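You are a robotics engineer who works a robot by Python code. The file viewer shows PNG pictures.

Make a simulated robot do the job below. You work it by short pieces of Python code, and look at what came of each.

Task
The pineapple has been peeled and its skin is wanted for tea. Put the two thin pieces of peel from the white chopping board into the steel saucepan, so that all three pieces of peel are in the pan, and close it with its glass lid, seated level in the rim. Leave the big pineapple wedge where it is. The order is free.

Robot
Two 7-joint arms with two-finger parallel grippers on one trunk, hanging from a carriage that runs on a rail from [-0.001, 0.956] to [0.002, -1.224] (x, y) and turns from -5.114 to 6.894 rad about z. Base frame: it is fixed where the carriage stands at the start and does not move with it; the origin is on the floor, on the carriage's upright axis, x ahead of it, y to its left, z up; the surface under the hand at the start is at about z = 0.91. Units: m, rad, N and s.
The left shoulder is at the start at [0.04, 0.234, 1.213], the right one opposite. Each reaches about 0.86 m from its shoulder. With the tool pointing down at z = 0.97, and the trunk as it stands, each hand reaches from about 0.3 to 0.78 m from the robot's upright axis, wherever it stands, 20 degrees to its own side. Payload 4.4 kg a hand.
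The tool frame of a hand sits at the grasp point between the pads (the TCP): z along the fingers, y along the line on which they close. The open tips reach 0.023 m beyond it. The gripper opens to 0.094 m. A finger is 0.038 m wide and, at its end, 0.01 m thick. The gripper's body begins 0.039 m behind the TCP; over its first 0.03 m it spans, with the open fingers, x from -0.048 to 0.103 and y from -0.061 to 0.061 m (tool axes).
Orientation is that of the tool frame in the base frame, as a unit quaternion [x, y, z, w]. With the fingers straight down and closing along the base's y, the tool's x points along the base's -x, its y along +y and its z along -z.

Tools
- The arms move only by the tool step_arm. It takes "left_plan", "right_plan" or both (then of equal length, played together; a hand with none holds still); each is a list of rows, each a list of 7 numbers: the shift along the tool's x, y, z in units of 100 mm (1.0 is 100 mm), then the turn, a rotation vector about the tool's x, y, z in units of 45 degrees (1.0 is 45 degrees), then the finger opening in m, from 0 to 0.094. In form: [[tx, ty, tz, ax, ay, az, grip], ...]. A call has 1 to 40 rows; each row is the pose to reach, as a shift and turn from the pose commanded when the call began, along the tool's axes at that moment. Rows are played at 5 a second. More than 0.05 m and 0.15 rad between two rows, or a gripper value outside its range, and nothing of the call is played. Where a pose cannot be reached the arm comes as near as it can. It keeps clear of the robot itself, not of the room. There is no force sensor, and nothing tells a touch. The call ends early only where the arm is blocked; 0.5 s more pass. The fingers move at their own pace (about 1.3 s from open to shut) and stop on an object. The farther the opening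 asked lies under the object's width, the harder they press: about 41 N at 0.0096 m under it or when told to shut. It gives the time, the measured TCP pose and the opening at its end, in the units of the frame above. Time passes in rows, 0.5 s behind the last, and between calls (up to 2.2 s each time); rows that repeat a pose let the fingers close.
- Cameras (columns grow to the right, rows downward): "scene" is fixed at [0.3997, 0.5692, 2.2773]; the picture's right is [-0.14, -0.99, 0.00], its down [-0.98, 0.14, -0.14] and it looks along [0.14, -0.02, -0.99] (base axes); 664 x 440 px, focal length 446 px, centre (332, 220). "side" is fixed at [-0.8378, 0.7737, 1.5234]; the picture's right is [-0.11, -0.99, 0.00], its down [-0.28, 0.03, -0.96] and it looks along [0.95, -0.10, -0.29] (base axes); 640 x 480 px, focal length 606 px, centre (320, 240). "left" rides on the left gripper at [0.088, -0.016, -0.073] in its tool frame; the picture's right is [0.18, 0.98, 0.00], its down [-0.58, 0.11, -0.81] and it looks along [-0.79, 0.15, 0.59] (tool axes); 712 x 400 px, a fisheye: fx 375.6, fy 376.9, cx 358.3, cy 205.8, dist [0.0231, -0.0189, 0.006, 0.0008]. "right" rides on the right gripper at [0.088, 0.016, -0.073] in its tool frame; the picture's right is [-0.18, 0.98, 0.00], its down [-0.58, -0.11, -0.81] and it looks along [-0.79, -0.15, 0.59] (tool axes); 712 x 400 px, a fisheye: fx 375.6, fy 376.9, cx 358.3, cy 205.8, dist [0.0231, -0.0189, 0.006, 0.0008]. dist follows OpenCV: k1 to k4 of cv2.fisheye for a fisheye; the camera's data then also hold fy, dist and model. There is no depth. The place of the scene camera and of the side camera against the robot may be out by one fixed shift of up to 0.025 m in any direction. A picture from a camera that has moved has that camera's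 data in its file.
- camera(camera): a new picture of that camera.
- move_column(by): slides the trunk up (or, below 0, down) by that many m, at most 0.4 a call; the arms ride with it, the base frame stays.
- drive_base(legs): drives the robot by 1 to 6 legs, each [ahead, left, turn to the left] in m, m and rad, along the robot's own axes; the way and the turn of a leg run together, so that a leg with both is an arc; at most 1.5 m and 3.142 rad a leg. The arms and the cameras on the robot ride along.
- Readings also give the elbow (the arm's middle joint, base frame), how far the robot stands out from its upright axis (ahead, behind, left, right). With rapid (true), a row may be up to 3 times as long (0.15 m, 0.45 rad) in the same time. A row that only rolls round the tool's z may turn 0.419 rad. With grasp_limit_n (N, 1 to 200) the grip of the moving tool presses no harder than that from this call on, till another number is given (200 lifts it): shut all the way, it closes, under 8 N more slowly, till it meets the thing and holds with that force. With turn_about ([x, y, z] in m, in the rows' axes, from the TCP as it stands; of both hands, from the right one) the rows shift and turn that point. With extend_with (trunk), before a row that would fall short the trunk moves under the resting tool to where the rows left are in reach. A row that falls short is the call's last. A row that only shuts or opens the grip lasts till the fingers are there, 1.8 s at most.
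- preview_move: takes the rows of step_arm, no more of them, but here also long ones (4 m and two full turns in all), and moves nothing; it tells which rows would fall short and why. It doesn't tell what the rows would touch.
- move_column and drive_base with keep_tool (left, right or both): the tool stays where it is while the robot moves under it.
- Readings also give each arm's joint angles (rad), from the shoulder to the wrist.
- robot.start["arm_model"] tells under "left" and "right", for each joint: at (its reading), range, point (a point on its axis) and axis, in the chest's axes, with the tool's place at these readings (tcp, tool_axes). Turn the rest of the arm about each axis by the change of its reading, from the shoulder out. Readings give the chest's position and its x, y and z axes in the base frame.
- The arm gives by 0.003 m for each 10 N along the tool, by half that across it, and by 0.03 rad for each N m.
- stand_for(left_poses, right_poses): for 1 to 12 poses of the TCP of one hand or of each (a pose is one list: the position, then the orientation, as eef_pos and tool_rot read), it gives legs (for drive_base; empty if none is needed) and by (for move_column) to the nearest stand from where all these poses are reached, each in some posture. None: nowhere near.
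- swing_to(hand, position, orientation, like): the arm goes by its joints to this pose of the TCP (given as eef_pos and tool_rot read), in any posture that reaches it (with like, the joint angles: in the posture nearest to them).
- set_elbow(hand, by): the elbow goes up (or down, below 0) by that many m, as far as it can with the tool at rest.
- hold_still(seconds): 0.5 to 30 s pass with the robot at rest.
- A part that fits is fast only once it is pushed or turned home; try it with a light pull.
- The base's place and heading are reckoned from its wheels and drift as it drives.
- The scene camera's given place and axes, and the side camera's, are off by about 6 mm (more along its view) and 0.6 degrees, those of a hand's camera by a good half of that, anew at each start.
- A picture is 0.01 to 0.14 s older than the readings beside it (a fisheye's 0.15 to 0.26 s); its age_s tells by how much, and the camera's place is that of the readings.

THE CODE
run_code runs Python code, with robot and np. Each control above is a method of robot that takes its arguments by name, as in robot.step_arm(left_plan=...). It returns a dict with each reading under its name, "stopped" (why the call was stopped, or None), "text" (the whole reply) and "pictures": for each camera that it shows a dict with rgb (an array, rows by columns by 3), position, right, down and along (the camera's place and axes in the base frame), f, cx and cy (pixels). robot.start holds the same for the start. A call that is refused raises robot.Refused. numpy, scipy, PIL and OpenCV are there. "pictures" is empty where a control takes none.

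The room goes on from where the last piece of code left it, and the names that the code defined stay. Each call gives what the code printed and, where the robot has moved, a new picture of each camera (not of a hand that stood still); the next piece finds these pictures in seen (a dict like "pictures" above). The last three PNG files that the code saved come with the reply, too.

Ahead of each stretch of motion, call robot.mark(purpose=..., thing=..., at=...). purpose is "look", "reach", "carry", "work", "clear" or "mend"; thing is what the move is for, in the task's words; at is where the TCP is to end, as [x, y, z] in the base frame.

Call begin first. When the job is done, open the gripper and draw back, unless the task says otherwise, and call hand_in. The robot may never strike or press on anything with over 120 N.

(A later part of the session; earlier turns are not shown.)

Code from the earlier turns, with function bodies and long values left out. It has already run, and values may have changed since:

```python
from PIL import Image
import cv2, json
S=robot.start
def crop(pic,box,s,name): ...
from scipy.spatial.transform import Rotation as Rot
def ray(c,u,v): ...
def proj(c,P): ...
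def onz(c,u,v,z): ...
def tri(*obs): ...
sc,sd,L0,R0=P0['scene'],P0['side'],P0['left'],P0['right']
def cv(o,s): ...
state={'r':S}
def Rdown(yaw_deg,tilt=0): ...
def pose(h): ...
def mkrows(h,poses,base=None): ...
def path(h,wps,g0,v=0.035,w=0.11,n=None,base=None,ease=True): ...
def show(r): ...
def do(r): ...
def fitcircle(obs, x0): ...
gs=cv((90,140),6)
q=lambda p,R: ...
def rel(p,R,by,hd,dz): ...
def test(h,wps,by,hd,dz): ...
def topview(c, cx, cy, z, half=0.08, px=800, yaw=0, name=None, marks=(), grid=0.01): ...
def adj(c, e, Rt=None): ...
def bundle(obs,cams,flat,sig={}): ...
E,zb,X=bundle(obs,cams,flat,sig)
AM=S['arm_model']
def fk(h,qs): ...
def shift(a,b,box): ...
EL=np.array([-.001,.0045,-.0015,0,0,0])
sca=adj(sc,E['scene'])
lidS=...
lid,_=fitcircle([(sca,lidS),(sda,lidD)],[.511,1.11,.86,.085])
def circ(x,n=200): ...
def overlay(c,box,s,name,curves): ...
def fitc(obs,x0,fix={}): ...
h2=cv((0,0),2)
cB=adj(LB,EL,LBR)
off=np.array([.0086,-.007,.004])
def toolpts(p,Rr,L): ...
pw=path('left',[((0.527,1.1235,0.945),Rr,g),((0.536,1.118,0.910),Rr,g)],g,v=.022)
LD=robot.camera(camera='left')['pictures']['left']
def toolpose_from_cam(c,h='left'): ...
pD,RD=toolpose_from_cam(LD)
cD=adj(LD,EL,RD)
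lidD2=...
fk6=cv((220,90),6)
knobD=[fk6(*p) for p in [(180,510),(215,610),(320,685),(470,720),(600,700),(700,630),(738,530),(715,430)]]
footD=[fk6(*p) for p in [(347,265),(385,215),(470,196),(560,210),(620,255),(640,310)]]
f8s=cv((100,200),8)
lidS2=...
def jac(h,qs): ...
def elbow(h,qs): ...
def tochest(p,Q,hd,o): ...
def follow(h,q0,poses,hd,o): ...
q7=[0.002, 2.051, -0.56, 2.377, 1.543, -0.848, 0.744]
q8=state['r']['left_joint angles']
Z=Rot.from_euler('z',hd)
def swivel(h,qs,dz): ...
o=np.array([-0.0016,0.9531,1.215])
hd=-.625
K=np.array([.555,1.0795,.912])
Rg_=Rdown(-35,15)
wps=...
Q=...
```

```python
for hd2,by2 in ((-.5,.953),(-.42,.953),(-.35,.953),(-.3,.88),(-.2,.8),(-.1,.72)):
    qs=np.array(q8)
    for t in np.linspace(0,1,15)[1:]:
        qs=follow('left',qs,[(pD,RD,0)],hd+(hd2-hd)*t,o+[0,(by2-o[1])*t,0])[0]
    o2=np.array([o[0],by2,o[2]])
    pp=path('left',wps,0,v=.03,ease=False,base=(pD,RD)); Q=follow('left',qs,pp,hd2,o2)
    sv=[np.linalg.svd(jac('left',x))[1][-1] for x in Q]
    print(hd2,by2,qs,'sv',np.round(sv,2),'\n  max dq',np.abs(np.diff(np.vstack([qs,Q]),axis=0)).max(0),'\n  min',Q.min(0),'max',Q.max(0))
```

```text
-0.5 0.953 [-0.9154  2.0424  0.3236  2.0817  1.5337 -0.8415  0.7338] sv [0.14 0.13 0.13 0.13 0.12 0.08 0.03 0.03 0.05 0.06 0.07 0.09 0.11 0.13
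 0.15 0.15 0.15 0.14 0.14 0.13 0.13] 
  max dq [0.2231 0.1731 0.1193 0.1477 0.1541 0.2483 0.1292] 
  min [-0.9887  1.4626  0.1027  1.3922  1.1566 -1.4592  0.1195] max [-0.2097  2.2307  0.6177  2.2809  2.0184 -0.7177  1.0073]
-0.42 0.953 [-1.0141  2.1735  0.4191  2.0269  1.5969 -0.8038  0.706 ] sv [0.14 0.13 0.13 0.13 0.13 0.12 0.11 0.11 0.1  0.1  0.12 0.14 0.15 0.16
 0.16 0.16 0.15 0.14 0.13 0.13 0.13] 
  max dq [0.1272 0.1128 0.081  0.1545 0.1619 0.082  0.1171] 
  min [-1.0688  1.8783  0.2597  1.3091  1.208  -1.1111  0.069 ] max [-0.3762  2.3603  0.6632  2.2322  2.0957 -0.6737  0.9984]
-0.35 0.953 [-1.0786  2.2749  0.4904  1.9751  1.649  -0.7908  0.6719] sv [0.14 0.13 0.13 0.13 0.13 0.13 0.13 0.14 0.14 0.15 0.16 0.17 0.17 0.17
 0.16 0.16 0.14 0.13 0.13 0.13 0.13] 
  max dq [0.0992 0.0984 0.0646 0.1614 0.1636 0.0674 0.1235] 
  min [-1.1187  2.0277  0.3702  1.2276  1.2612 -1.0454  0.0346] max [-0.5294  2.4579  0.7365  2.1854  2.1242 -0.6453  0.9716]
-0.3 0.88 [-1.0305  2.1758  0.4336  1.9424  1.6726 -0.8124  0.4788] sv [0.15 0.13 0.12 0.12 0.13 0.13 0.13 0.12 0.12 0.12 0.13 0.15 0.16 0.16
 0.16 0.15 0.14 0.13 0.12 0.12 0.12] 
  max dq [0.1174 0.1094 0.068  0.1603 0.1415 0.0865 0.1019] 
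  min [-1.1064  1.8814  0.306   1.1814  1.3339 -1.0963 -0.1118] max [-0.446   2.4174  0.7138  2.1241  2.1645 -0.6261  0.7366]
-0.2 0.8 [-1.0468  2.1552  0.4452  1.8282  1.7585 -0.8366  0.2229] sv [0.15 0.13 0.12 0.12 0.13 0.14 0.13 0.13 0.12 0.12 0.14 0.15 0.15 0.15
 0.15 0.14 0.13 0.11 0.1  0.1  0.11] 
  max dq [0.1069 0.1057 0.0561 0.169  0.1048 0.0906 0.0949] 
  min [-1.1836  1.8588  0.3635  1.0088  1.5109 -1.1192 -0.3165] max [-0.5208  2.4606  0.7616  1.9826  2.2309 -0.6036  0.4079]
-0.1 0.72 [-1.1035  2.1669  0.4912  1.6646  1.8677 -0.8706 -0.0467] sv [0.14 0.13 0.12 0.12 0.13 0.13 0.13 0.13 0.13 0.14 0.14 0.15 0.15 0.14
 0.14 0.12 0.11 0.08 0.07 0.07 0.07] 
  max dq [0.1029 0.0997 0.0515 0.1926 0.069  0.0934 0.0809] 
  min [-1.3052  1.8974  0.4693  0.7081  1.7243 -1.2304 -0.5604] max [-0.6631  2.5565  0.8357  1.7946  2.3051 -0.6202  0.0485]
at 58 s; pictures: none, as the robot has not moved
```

```python
robot.mark(purpose='mend',thing='glass lid',at=[.533,1.112,.95])
Rl=Rdown(-33,3)
pw=path('left',[((.533,1.112,.950),Rl,.084)],.07,v=.005,w=.015,base=(pD,RD),ease=False)
rows=mkrows('left',pw,base=(pD,RD)); print(len(rows))
r=do(robot.step_arm(left_plan=rows))
if r['stopped'] is None:
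    r=do(robot.drive_base(legs=[[0,0,.22]],keep_tool='left'))
    print(r['text'][-200:])
```

```text
5
{'stopped': None, 'clock': 60.5, 'left_eef_pos': [0.5318, 1.1133, 0.9509], 'left_tool_rot': [0.286, 0.958, -0.005, 0.024], 'left_width': 0.084, 'left_joint angles': [-0.333, 1.737, -0.12, 2.213, 1.381, -1.079, 0.759], 'left_elbow': [0.424, 1.3922, 1.259], 'right_eef_pos': [0.3641, 0.4771, 1.1502], 'right_tool_rot': [0.358, 0.934, 0.002, 0.001], 'right_width': 0.0928, 'right_joint angles': [1.656, 0.583, -1.429, 1.532, -1.503, 1.759, -2.075], 'right_elbow': [0.053, 0.4014, 1.2462], "left joints allow a turn about the tool's z of": [3.84, -2.269], 'trunk travel left (down, up)': [-0.354, 0.416], 'robot x, y, heading': [-0.0014, 0.9539, -0.623], 'stands out': [0.63, 0.094, 0.681, 0.49], 'chest position': [-0.0017, 0.9532, 1.2168]}
{'stopped': None, 'clock': 62.9, 'left_eef_pos': [0.5314, 1.1157, 0.9501], 'left_tool_rot': [0.285, 0.958, -0.009, 0.024], 'left_width': 0.0842, 'left_joint angles': [-0.956, 2.169, 0.421, 2.072, 1.557, -0.836, 0.744], 'left_elbow': [0.4302, 1.3535, 1.3203], 'right_eef_pos': [0.4617, 0.5699, 1.1512], 'right_tool_rot': [0.252, 0.968, 0.001, -0.001], 'right_width': 0.0928, 'right_joint angles': [1.656, 0.583, -1.429, 1.532, -1.503, 1.759, -2.075], 'right_elbow': [0.1756, 0.4288, 1.2499], 'trunk travel left (down, up)': [-0.353, 0.417], 'robot x, y, heading': [-0.0026, 0.9541, -0.409], 'stands out': [0.63, 0.094, 0.621, 0.49], 'chest position': [-0.0017, 0.9532, 1.2168]}
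ding: [-0.0026, 0.9541, -0.409]
stands out: [0.63, 0.094, 0.621, 0.49]
chest position: [-0.0017, 0.9532, 1.2168]
chest axes: [[0.9199, -0.3922, -0.0001], [0.3922, 0.9199, 0.0002], [0.0, -0.0002, 1.0]]
at 63 s; pictures: scene, right, left, side
```

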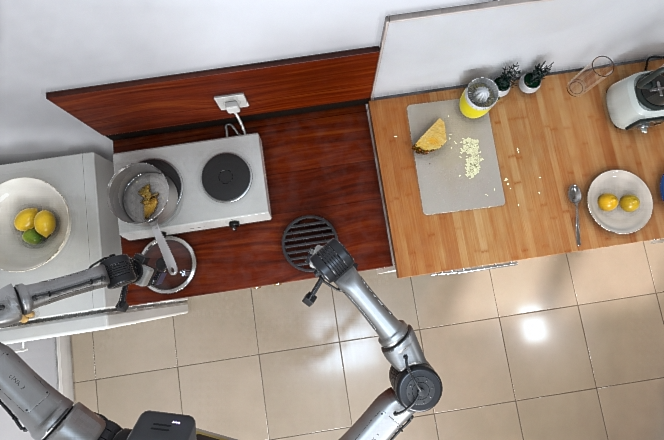

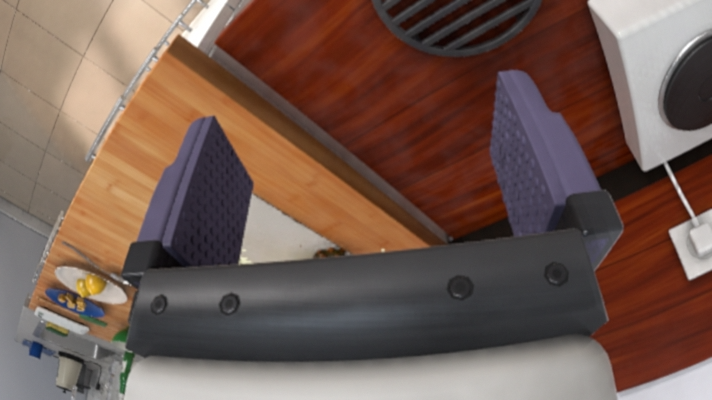

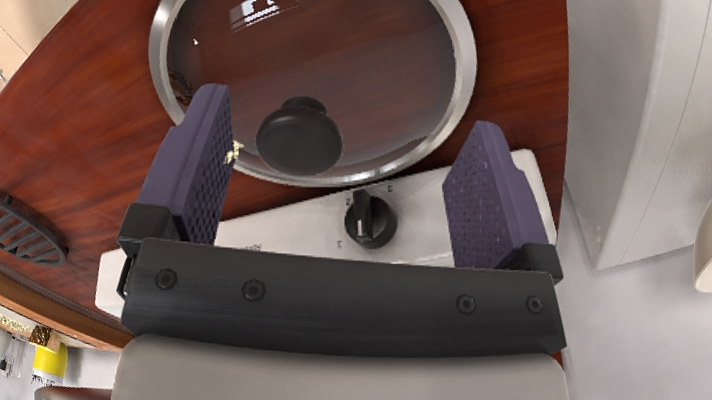

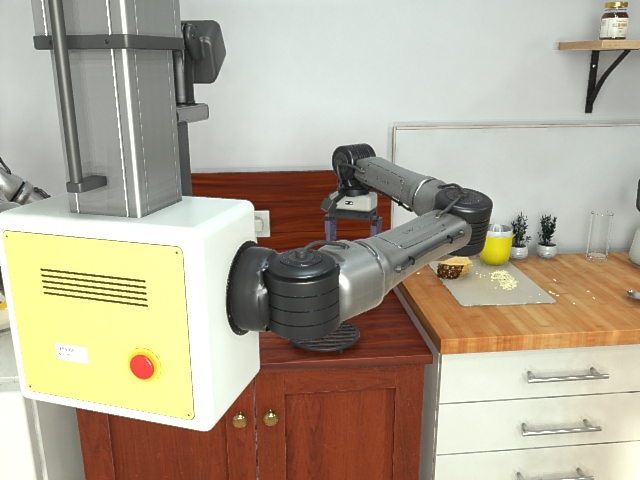

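```python
LE=robot.camera(camera='left')['pictures']['left']; pE,RE=toolpose_from_cam(LE); cE=adj(LE,EL,RE)
print(pE,RE.as_quat(),pose('left')[0])
def edgefit(c,x0,sign=1,span=5,fix={},mask=None,n=120,minc=12):
    """refine a circle on the strongest brightness step near its projection"""
    g=cv2.GaussianBlur(c['rgb'].astype(np.float32),(0,0),.6); x=np.array(x0,float)
    for it in range(3):
        qq=proj(c,circ(x,n+1))[:-1]; t=np.roll(qq,-1,0)-np.roll(qq,1,0); t/=np.linalg.norm(t,axis=1)[:,None]; nr=np.c_[t[:,1],-t[:,0]]
        uv=[]
        for p_,n_ in zip(qq,nr):
            if not(3<p_[0]<g.shape[1]-4 and 3<p_[1]<g.shape[0]-4) or (mask and not mask(*p_)): continue
            s=np.arange(-span,span+.01,.25); P_=p_+s[:,None]*n_
            v=cv2.remap(g,P_[:,0][None].astype(np.float32),P_[:,1][None].astype(np.float32),cv2.INTER_LINEAR)[0]
            d=np.linalg.norm(v[4:]-v[:-4],axis=1); i=np.argmax(d)
            if d[i]>minc: uv.append(P_[i+2])
        x,res=fitc([(c,uv)],x,fix); keep=np.abs(res)<max(1.0,2*np.median(np.abs(res))); uv=list(np.array(uv)[keep]); x,res=fitc([(c,uv)],x,fix); span=max(2,span-1.5)
    return x,uv,np.abs(res).mean()
overlay(cE,(130,0,500,230),3.5,'a.png',[(circ([.5555,1.0795,.861,.09]),(0,255,0)),(circ([.5555,1.0795,.904,.0205],60),(255,0,0))])
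crop(LE,(230,80,370,200),7,'b.png')
crop(LE,(0,300,160,400),6,'c.png')
```

```text
[0.5325 1.1158 0.95  ] [ 0.2853  0.9581 -0.0098  0.0235] [0.5314 1.1157 0.9501]
at 63 s; pictures: a.png, b.png, c.png
```

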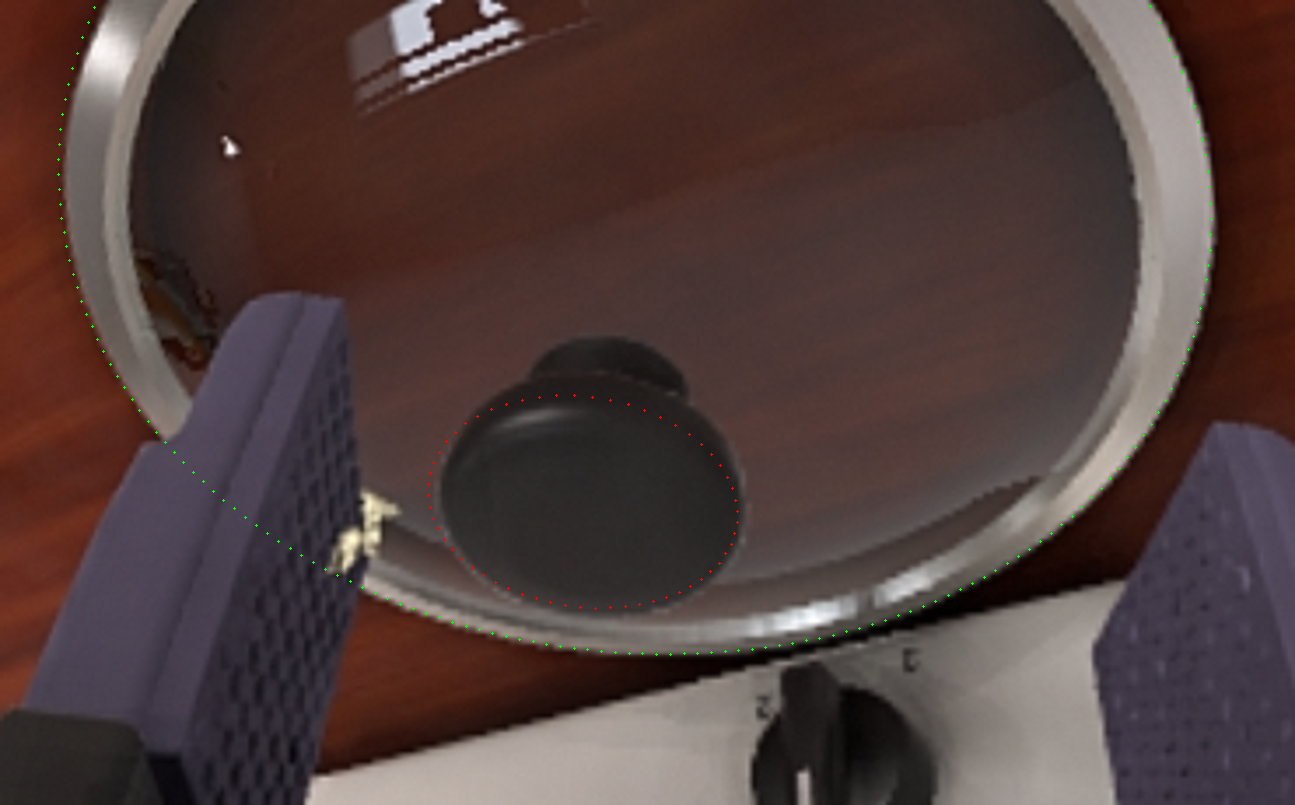

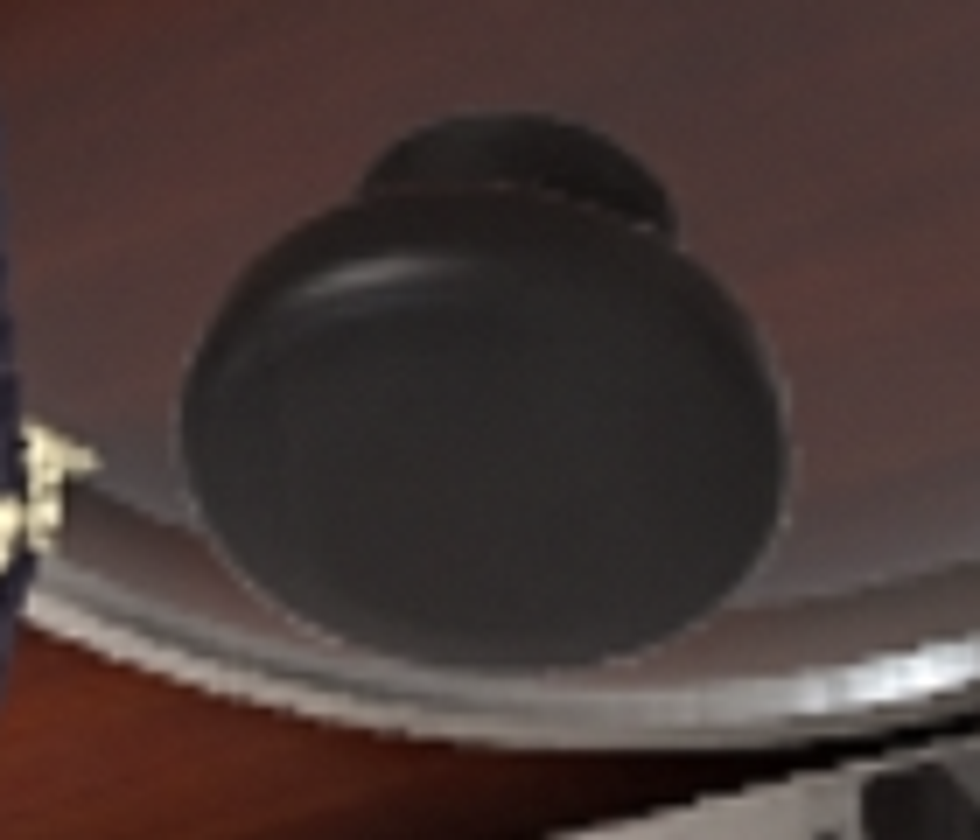

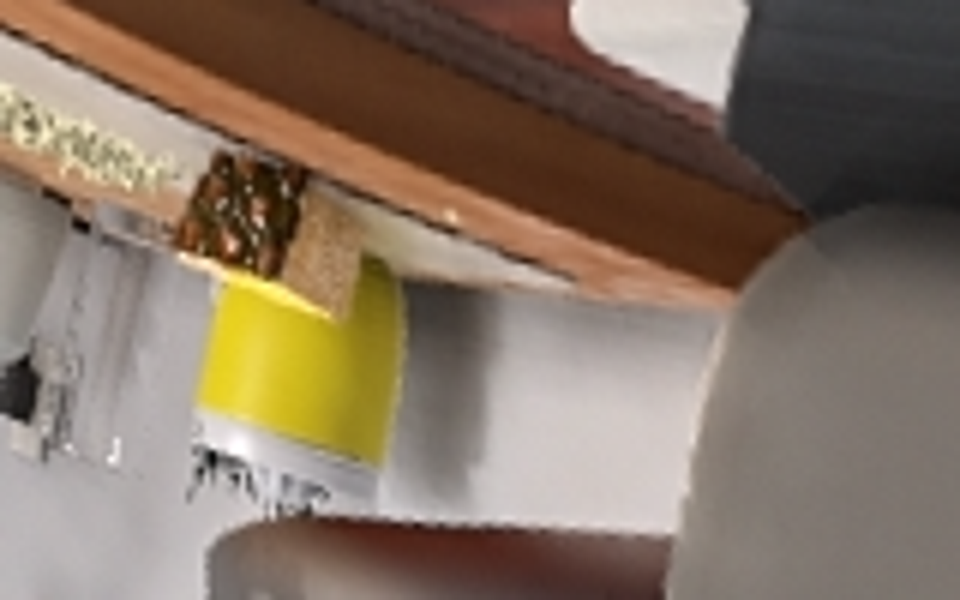

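```python
def boxpts(x,y,z,n=7): return np.array([[a,b,c] for a in np.linspace(*x,n) for b in np.linspace(*y,n) for c in np.linspace(*z,n)])
th=np.linspace(0,2*np.pi,24)
HAND=np.vstack([boxpts((-.028,.028),(-.061,.061),(-.039,-.055)),boxpts((-.03,.03),(-.054,.054),(-.055,-.092)),boxpts((-.052,-.027),(-.022,.022),(-.04,-.092)),boxpts((.07,.105),(-.032,0),(-.055,-.095))]+[np.c_[.036*np.cos(th),.036*np.sin(th),np.full(24,z)] for z in(-.09,-.1,-.11,-.12)]+[np.c_[.054*np.cos(th),.054*np.sin(th),np.full(24,z)] for z in(-.128,-.14,-.16,-.18)])
hdir=np.array([-.947,-.321,0]); hn=np.array([-.321,.947,0]); hole=np.array([.518,1.005,0])
HND=np.array([hole+hdir*s+hn*w+[0,0,z] for s in np.linspace(-.155,.018,36) for w in np.linspace(-.015,.015,5) for z in (1.008,1.02,1.034)])
from scipy.spatial import cKDTree
KT=cKDTree(HND)
def clear(p,Q,pts=HAND): return KT.query(p+Q.apply(pts))[0].min()
Rg_=Rdown(-35,15); K=np.array([.5555,1.081,.913]); g=.084
pw=path('left',[((.541,1.095,.943),Rdown(-34,12),g),((.553,1.083,.926),Rg_,.078),(K,Rg_,.072)],g,v=.007,w=.035)
print(len(pw),np.round([clear(p,Q) for p,Q,_ in pw],3))
print(np.round([RE.inv().apply([0,0,0])[0]+(Q.inv().apply(np.array([.556,1.0805,.904])-p))[1] for p,Q,_ in pw],3))
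rows=mkrows('left',pw); pv=robot.preview_move(left_plan=rows); print(pv['text'])
```

```text
12 [0.027 0.025 0.021 0.018 0.015 0.013 0.012 0.009 0.008 0.008 0.008 0.009]
[-0.015 -0.012 -0.009 -0.007 -0.005 -0.003 -0.002 -0.001 -0.    -0.
 -0.    -0.   ]
every row is in reach
at 63 s; pictures: scene, side
```

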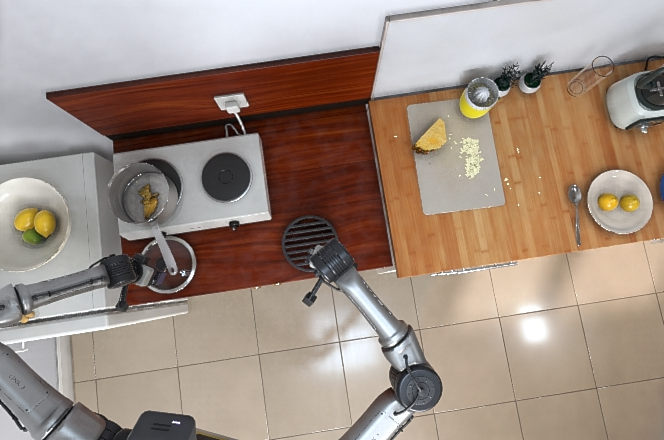

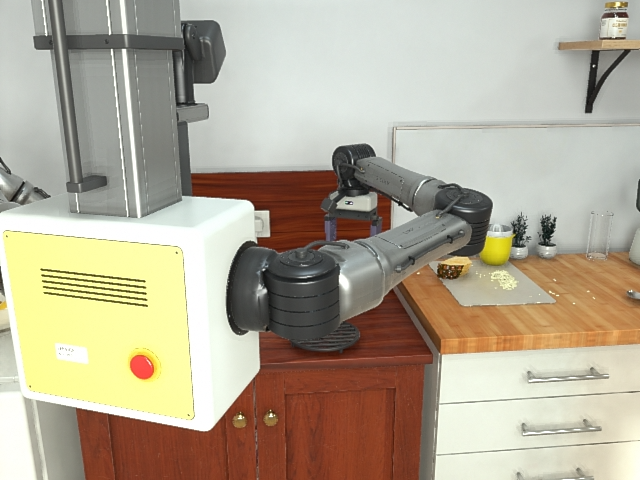

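```python
Rg_=Rdown(-48,17)
pw=path('left',[((.541,1.096,.944),Rdown(-42,13),g),((.553,1.0835,.927),Rg_,.078)],g,v=.007,w=.045)
print(len(pw),np.round([clear(p,Q) for p,Q,_ in pw],3),clear(K,Rg_))
print(np.round([(Q.inv().apply(np.array([.556,1.0805,.904])-p)) for p,Q,_ in pw],3))
rows=mkrows('left',pw); pv=robot.preview_move(left_plan=mkrows('left',pw+[(K,Rg_,.07)])); print(pv['text'])
if 'every row' in pv['text'] and min(clear(p,Q) for p,Q,_ in pw)>.011:
    robot.mark(purpose='reach',thing='glass lid',at=list(K))
    r=do(robot.step_arm(left_plan=rows))
    LF=robot.camera(camera='left')['pictures']['left']; pF,RF=toolpose_from_cam(LF); cF=adj(LF,EL,RF)
    overlay(cF,(100,0,600,300),2.5,'a.png',[(circ([.556,1.0805,.861,.09]),(0,255,0)),(circ([.556,1.0805,.904,.0205],60),(255,0,0))])
    crop(robot.camera(camera='scene')['pictures']['scene'],(100,200,220,320),8,'b.png')
```

```text
11 [0.028 0.027 0.025 0.024 0.023 0.02  0.018 0.016 0.014 0.013 0.012] 0.013031138826017277
[[-0.036 -0.015  0.048]
 [-0.033 -0.012  0.049]
 [-0.029 -0.009  0.049]
 [-0.024 -0.006  0.048]
 [-0.019 -0.004  0.047]
 [-0.014 -0.002  0.045]
 [-0.009 -0.001  0.042]
 [-0.005  0.     0.037]
 [-0.001  0.001  0.031]
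 [ 0.001  0.     0.026]
 [ 0.003  0.     0.023]]
every row is in reach
{'stopped': None, 'clock': 65.6, 'left_eef_pos': [0.5537, 1.0827, 0.9277], 'left_tool_rot': [0.404, 0.903, -0.061, 0.136], 'left_width': 0.0801, 'left_joint angles': [-1.033, 2.201, 0.412, 2.056, 1.274, -0.562, 0.714], 'left_elbow': [0.439, 1.3432, 1.3084], 'right_eef_pos': [0.4615, 0.5696, 1.1512], 'right_tool_rot': [0.252, 0.968, 0.001, -0.001], 'right_width': 0.0928, 'right_joint angles': [1.658, 0.583, -1.429, 1.531, -1.501, 1.761, -2.075], 'right_elbow': [0.174, 0.4243, 1.2484], "left joints allow a turn about the tool's z of": [4.189, -2.269], 'trunk travel left (down, up)': [-0.353, 0.417], 'robot x, y, heading': [-0.0026, 0.9541, -0.409], 'stands out': [0.63, 0.094, 0.614, 0.49], 'chest position': [-0.0007, 0.9528, 1.2149]}
at 66 s; pictures: scene, left, side, a.png, b.png
```

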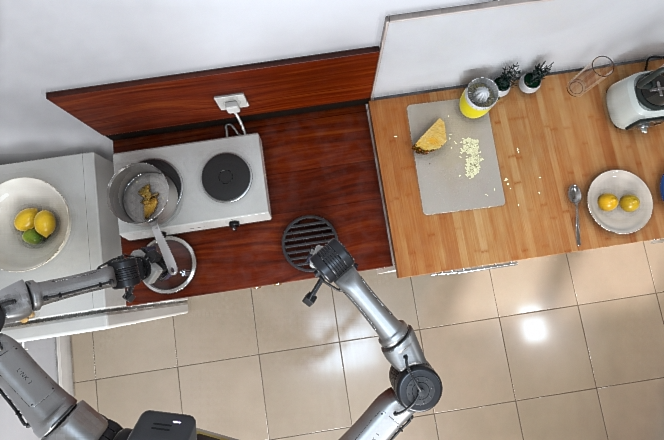

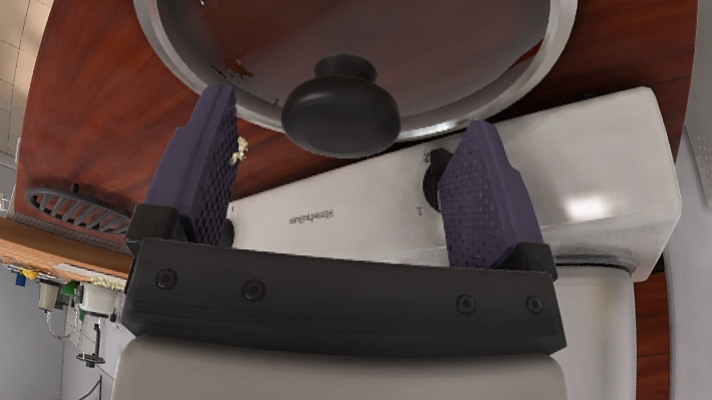

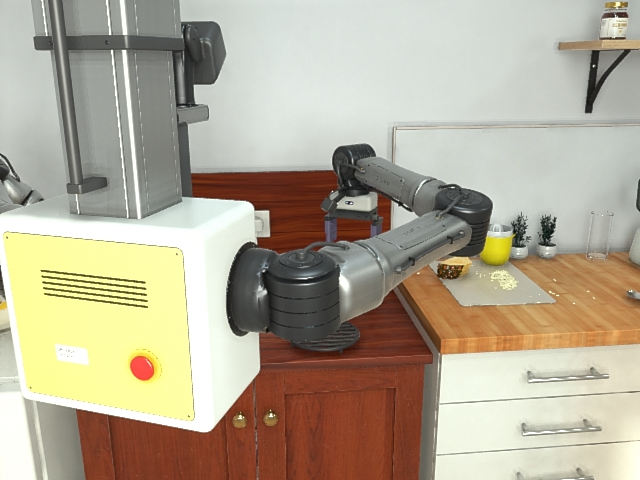

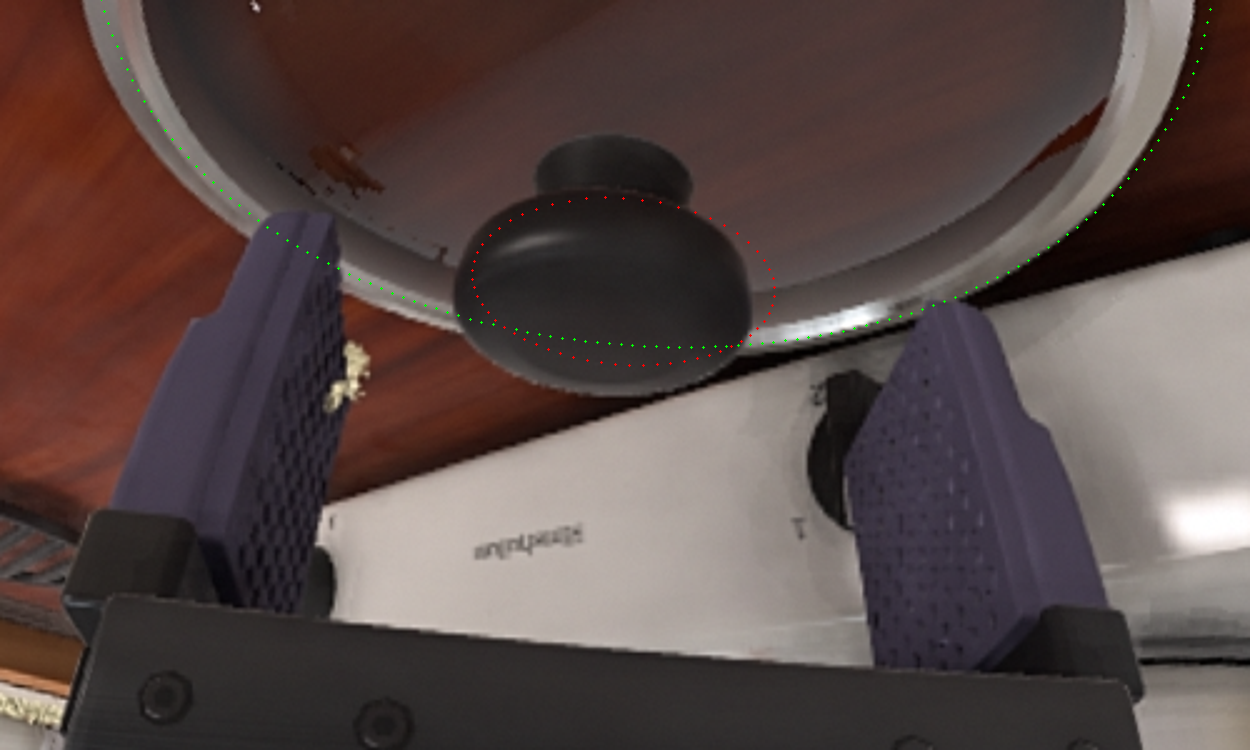

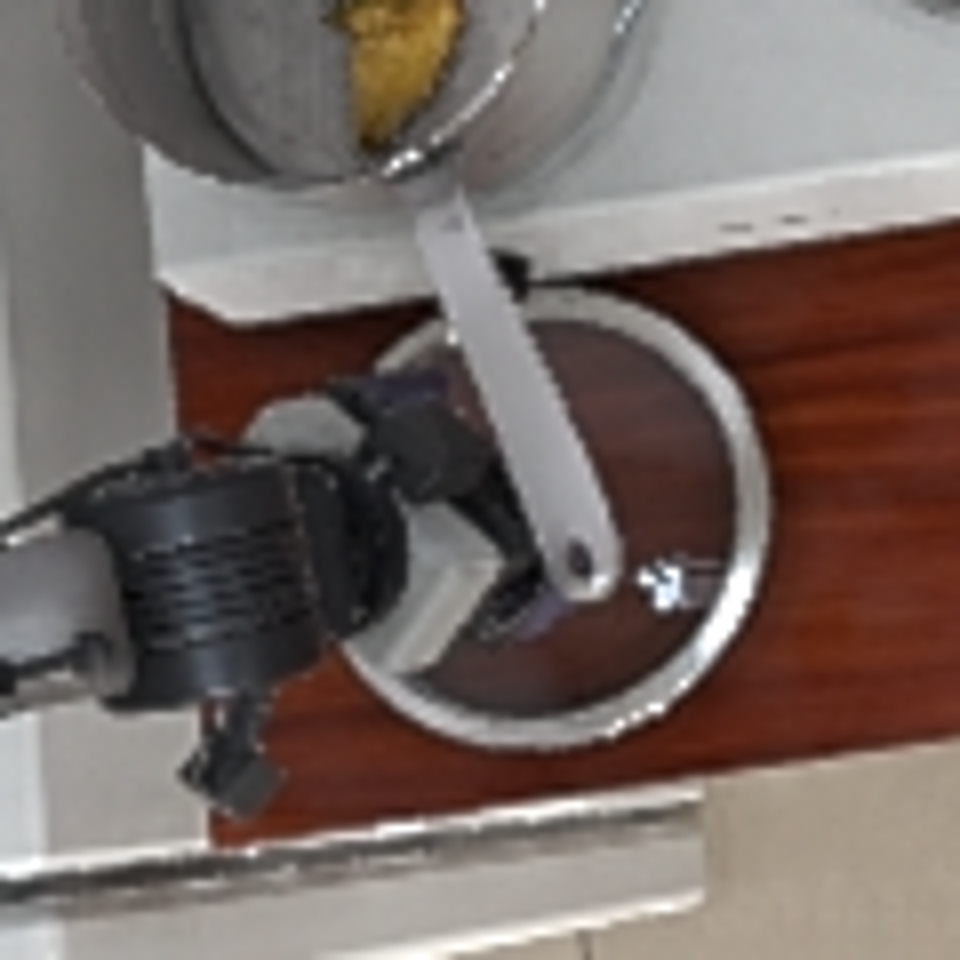

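```python
f25=cv((100,0),2.5)
def intool(c,p,Q,uv,z):
    o_,d=ray(c,*uv); o_=Q.inv().apply(o_-p); d=Q.inv().apply(d); return o_+d*(z-o_[2])/d[2]
a=intool(cF,pF,RF,f25(332,213),.0235); b=intool(cF,pF,RF,f25(930,303),.0235); print(a,b)
lidF=[f25(*p) for p in [(85,0),(110,85),(160,160),(240,232),(360,300),(440,332),(780,351),(900,326),(1020,272),(1110,198),(1170,105),(1195,10)]]
lf=fitc([(cF,lidF)],[.556,1.08,.861,.09],{3:.09}); print(lf)
kt=RF.inv().apply(np.r_[lf[0][:2],.903]-pF); print('knob in tool',kt)
p,Rr=pose('left')
tgt=p+(np.r_[lf[0][:2],.913]-pF); tgt=tgt-Rr.apply([0,1,0])*(a[1]+b[1])/2*1.0; print(tgt,clear(tgt,Rr))
if np.linalg.norm(tgt-K)<.006:
    pw=[(p+(tgt-p)*t,Rr,gg) for t,gg in ((.35,.07),(.7,.064),(.92,.06),(1,.056))]
    r=do(robot.step_arm(left_plan=mkrows('left',pw)))
    if r['stopped'] is None:
        r=do(robot.step_arm(left_plan=[[0,0,0,0,0,0,0.]],grasp_limit_n=35))
    LG=robot.camera(camera='left')['pictures']['left']; pG,RG=toolpose_from_cam(LG); cG=adj(LG,EL,RG)
    overlay(cG,(100,0,600,300),2.5,'a.png',[(circ(lf[0]),(0,255,0))])
```

```text
[ 0.0128 -0.0388  0.0235] [0.012  0.0428 0.0235]
(array([0.5563, 1.0766, 0.8636, 0.09  ]), array([-0.9,  0.5,  0.4, -0.2, -0. ,  1.3, -1.1, -0.3, -0. , -0. , -0.1,
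        0.4]))
knob in tool [ 0.0022 -0.0018  0.0254]
[0.5544 1.0761 0.9128] 0.008937581848310769
{'stopped': None, 'clock': 67.4, 'left_eef_pos': [0.5539, 1.0767, 0.9135], 'left_tool_rot': [0.404, 0.903, -0.061, 0.137], 'left_width': 0.0611, 'left_joint angles': [-1.087, 2.248, 0.408, 2.032, 1.204, -0.517, 0.798], 'left_elbow': [0.4512, 1.3267, 1.3064], 'right_eef_pos': [0.4614, 0.5695, 1.1512], 'right_tool_rot': [0.252, 0.968, 0.001, -0.001], 'right_width': 0.0928, 'right_joint angles': [1.655, 0.585, -1.431, 1.534, -1.504, 1.756, -2.075], 'right_elbow': [0.1731, 0.4264, 1.2502], "left joints allow a turn about the tool's z of": [4.363, -2.269], 'trunk travel left (down, up)': [-0.353, 0.417], 'robot x, y, heading': [-0.0026, 0.954, -0.409], 'stands out': [0.63, 0.094, 0.603, 0.49], 'chest position': [-0.0021, 0.9539, 1.2172]}
{'stopped': None, 'clock': 68.3, 'left_eef_pos': [0.5538, 1.0769, 0.9141], 'left_tool_rot': [0.404, 0.903, -0.061, 0.137], 'left_width': 0.0404, 'left_joint angles': [-1.084, 2.248, 0.407, 2.033, 1.208, -0.517, 0.796], 'left_elbow': [0.4505, 1.3201, 1.3083], 'right_eef_pos': [0.4616, 0.5696, 1.1512], 'right_tool_rot': [0.252, 0.968, 0.001, -0.001], 'right_width': 0.0928, 'right_joint angles': [1.653, 0.585, -1.431, 1.534, -1.504, 1.756, -2.075], 'right_elbow': [0.1731, 0.4264, 1.2502], "left joints allow a turn about the tool's z of": [4.363, -2.269], 'trunk travel left (down, up)': [-0.353, 0.417], 'robot x, y, heading': [-0.0026, 0.954, -0.409], 'stands out': [0.63, 0.094, 0.603, 0.49], 'chest position': [-0.002, 0.954, 1.2173]}
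at 68 s; pictures: scene, left, side, a.png
```

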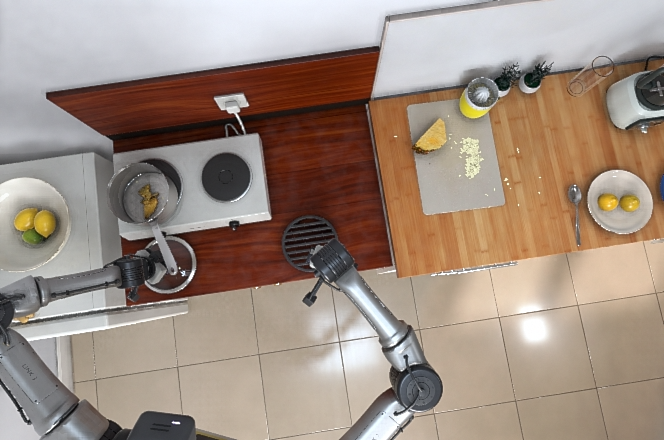

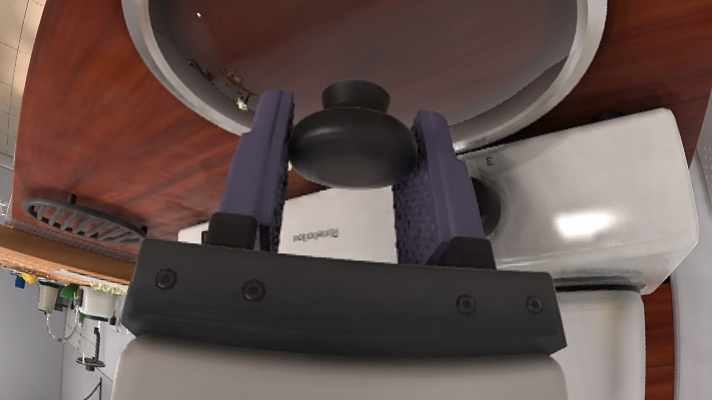

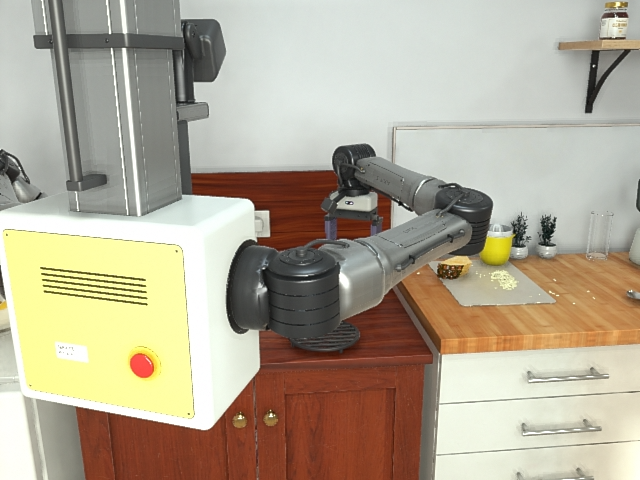

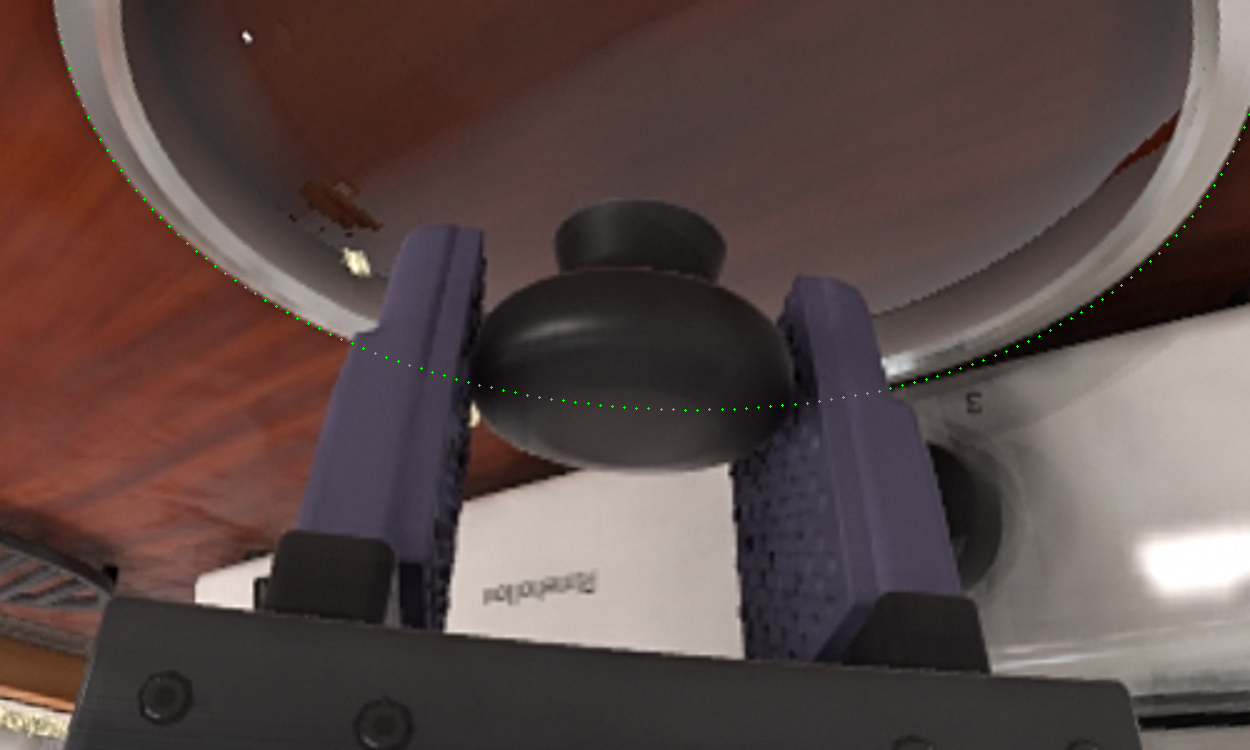

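```python
p,Rr=pose('left'); LG=robot.camera(camera='left')['pictures']['left']; pG,RG=toolpose_from_cam(LG); cG=adj(LG,EL,RG)
yawed=lambda d: Rot.from_euler('z',d,degrees=True)*Rr
wA=[(p+[-.014,.010,.002],Rr,0),(p+[-.031,.026,.005],Rr,0)]
wB=[((.508,1.138,.955),Rr,0),((.508,1.158,1.04),yawed(3),0),((.55,1.15,1.122),yawed(6),0),((.68,1.105,1.128),yawed(10),0),((.748,1.080,1.115),yawed(12),0)]
pa=path('left',wA,0,v=.009,ease=False)
pb=path('left',wB,0,v=.024,base=(pa[-1][0],pa[-1][1]))
pw=pa+pb
LID=np.vstack([circ([0,0,z,rr],60) for z,rr in ((-.062,.082),(-.052,.092),(-.04,.06))])+[.002,0,0]
print(len(pw)); print('hand',np.round([clear(a,Q) for a,Q,_ in pw],3)); print('lid',np.round([KT.query(a+LID)[0].min() for a,Q,_ in pw],3))
PAN=cKDTree(np.vstack([circ([.754,1.079,z,.089],120) for z in np.arange(.93,1.035,.01)])); print('pan',np.round([PAN.query(a+LID)[0].min() for a,Q,_ in pw],3))
o=np.array(state['r']['chest position']); hd=state['r']['robot x, y, heading'][2]
Q=follow('left',state['r']['left_joint angles'],pw+[(pw[-1][0]-[0,0,.04],pw[-1][1],0)],hd,o)
print('sv',np.round([np.linalg.svd(jac('left',x))[1][-1] for x in Q],2),'\nmax dq',np.abs(np.diff(Q,axis=0)).max(0),'\n',Q.min(0),Q.max(0))
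rows=mkrows('left',pw); print(robot.preview_move(left_plan=mkrows('left',pw+[(pw[-1][0]-[0,0,.04],pw[-1][1],0)]))['text'])
```

```text
26
hand [0.015 0.022 0.028 0.034 0.041 0.047 0.058 0.069 0.077 0.085 0.096 0.107
 0.119 0.133 0.146 0.15  0.148 0.144 0.14  0.135 0.129 0.125 0.121 0.116
 0.112 0.111]
lid [0.133 0.132 0.131 0.13  0.13  0.126 0.119 0.109 0.093 0.074 0.057 0.045
 0.039 0.034 0.038 0.039 0.034 0.03  0.031 0.031 0.032 0.032 0.03  0.025
 0.021 0.02 ]
pan [0.071 0.073 0.075 0.077 0.08  0.079 0.078 0.076 0.073 0.074 0.075 0.076
 0.071 0.062 0.056 0.052 0.041 0.034 0.035 0.035 0.036 0.036 0.034 0.029
 0.025 0.023]
sv [0.11 0.11 0.11 0.11 0.11 0.11 0.1  0.1  0.1  0.09 0.09 0.09 0.1  0.11
 0.12 0.13 0.14 0.15 0.16 0.16 0.15 0.15 0.15 0.14 0.14 0.13 0.13] 
max dq [0.137  0.0469 0.0805 0.0961 0.0957 0.0768 0.0823] 
 [-1.0677  1.9725 -0.0441  1.3552  1.1018 -0.8982  0.0259] [-0.1861  2.4028  0.537   2.2897  2.1817 -0.5323  0.8284]
every row is in reach
at 69 s; pictures: scene, side
```

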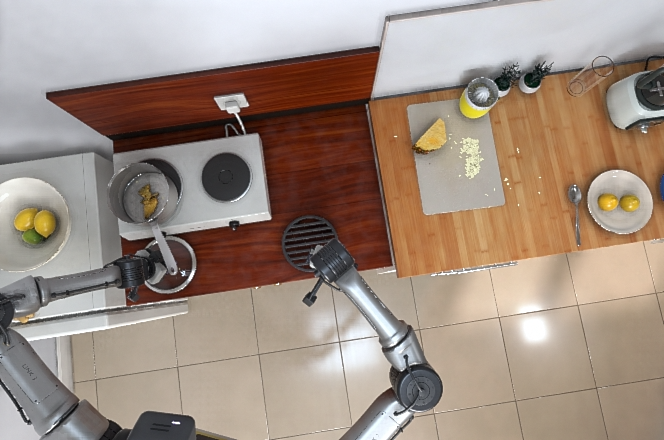

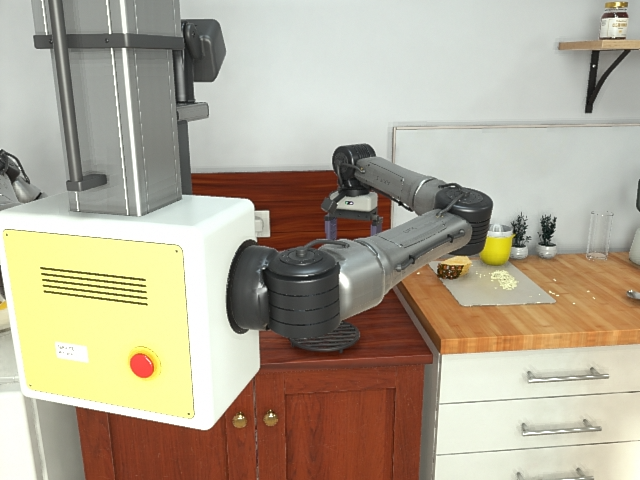

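```python
robot.mark(purpose='carry',thing='glass lid',at=[.752,1.079,1.08])
pb=path('left',wB,0,v=.02,base=(pa[-1][0],pa[-1][1])); pw=pa+pb; print(len(pw))
r=do(robot.step_arm(left_plan=mkrows('left',pw)))
LH=robot.camera(camera='left')['pictures']['left']; pH,RH=toolpose_from_cam(LH); cH=adj(LH,EL,RH)
Image.fromarray(LH['rgb']).resize((1424,800),Image.BICUBIC).save('a.png')
scH=robot.camera(camera='scene')['pictures']['scene']; crop(scH,(80,140,200,260),8,'b.png')
```

```text
30
{'stopped': None, 'clock': 75.1, 'left_eef_pos': [0.7502, 1.0797, 1.1124], 'left_tool_rot': [0.308, 0.94, -0.046, 0.14], 'left_width': 0.0401, 'left_joint angles': [-0.935, 2.402, 0.562, 1.342, 2.171, -0.908, 0.023], 'left_elbow': [0.4486, 1.2771, 1.3668], 'right_eef_pos': [0.4612, 0.5695, 1.1511], 'right_tool_rot': [0.252, 0.968, 0.001, -0.001], 'right_width': 0.0928, 'right_joint angles': [1.655, 0.585, -1.431, 1.534, -1.504, 1.756, -2.075], 'right_elbow': [0.1731, 0.4264, 1.2502], "left joints allow a turn about the tool's z of": [3.142, -3.142], 'trunk travel left (down, up)': [-0.353, 0.417], 'robot x, y, heading': [-0.0026, 0.9541, -0.409], 'stands out': [0.676, 0.094, 0.555, 0.49], 'chest position': [-0.0023, 0.9539, 1.2172]}
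at 75 s; pictures: scene, left, side, a.png, b.png
```

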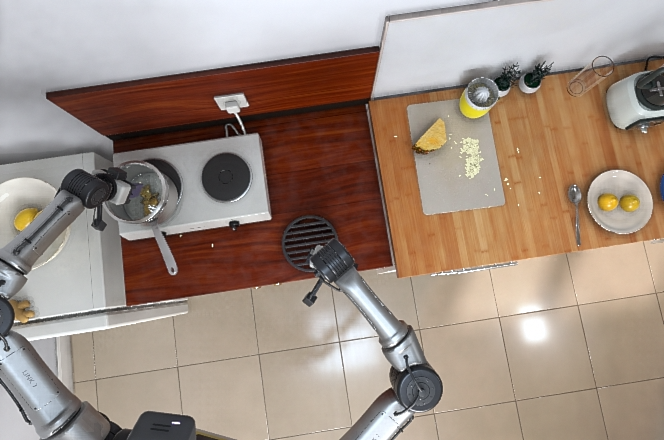

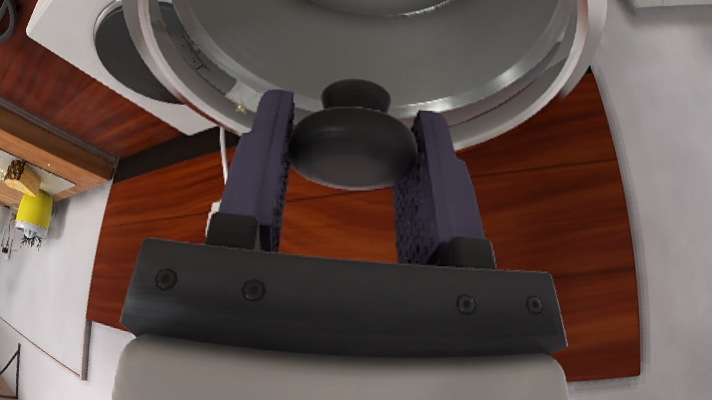

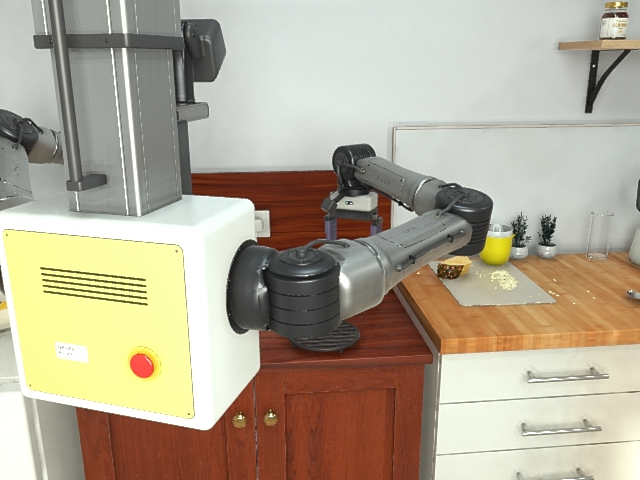

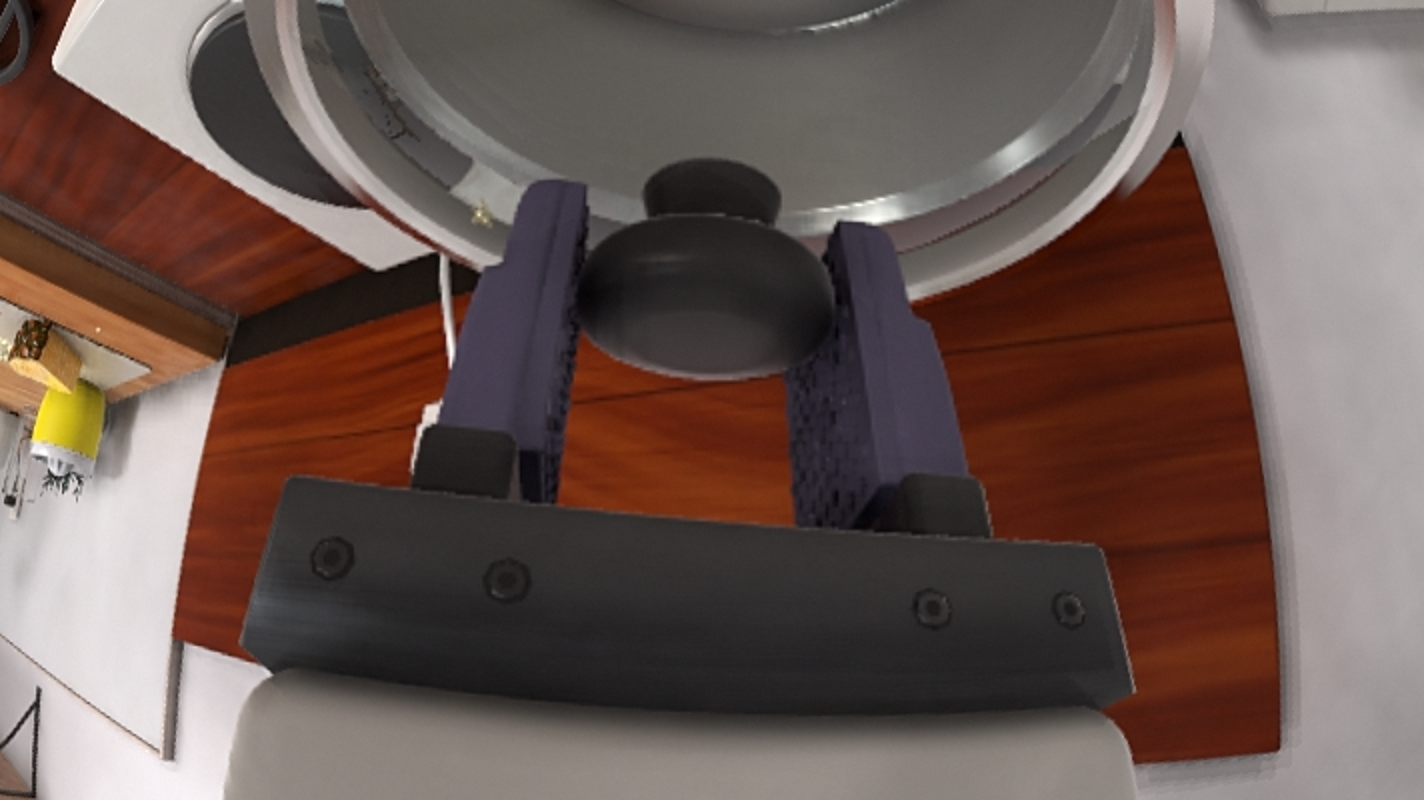

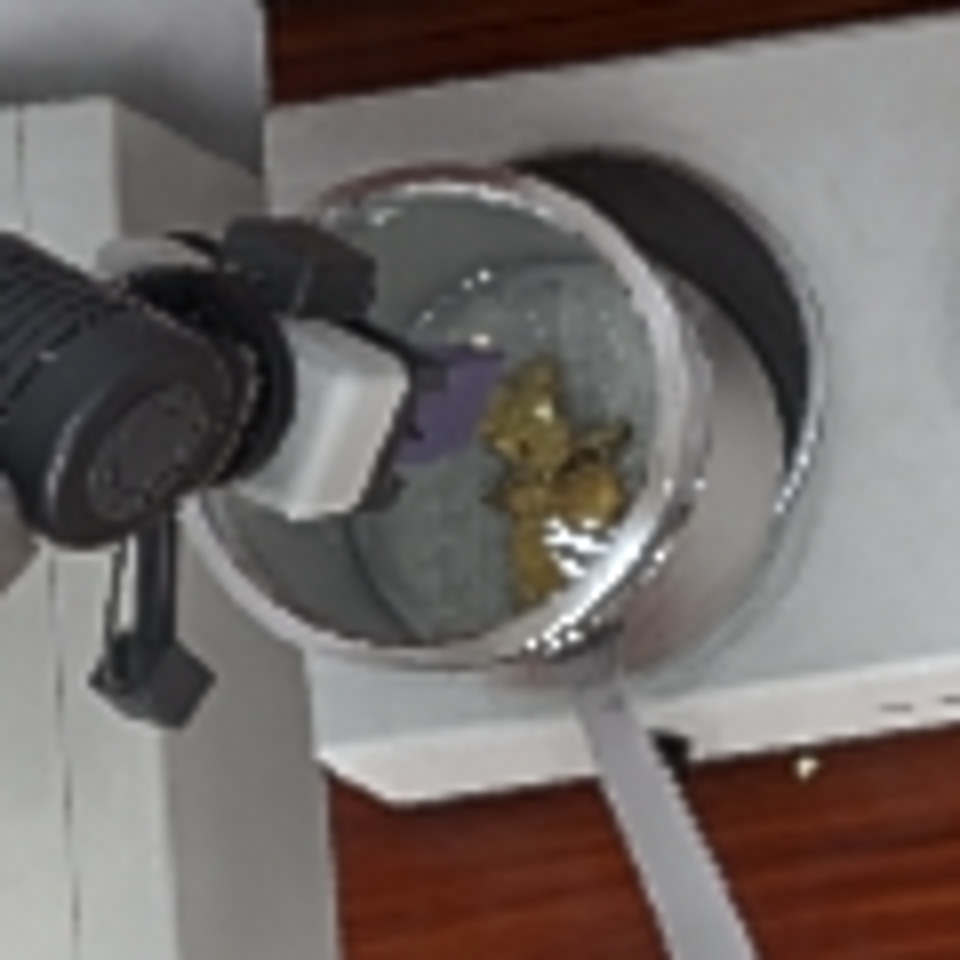

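```python
LH=robot.camera(camera='left')['pictures']['left']; pH,RH=toolpose_from_cam(LH); cH=adj(LH,EL,RH); print(pH,pose('left')[0])
def enh(pic,box,s,name,lo=30,hi=200):
    a=np.clip((pic['rgb'].astype(float)-lo)/(hi-lo),0,1)*255; return crop(a.astype(np.uint8),box,s,name)
enh(LH,(110,0,330,150),6,'a.png'); enh(LH,(380,0,620,170),6,'b.png')
lidGpts=[cv((0,0),1)(0.5,0.5)]
lg,uvG,e=edgefit(cG,lf[0],fix={3:.09},mask=lambda u,v:(u<235 or u>470) and v<150); print(lg,len(uvG),e)
ct=RG.inv().apply(lg[:3]-pG); print('lid centre in tool',ct,'->',pH+RH.apply(ct),'normal',(RH*RG.inv()).apply([0,0,1]))
overlay(cH,(100,0,620,200),2.6,'c.png',[(circ(np.r_[pH+RH.apply(ct),.09]),(0,255,0)),(circ([.755,1.078,1.0275,.0885]),(255,0,0))])
```

```text
[0.75   1.0801 1.1138] [0.7502 1.0797 1.1124]
[0.5551 1.0769 0.863  0.09  ] 47 0.24255319148936166
lid centre in tool [0.0146 0.002  0.0482] -> [0.7514 1.0815 1.0634] normal [-0.0011 -0.0002  1.    ]
at 75 s; pictures: a.png, b.png, c.png
```

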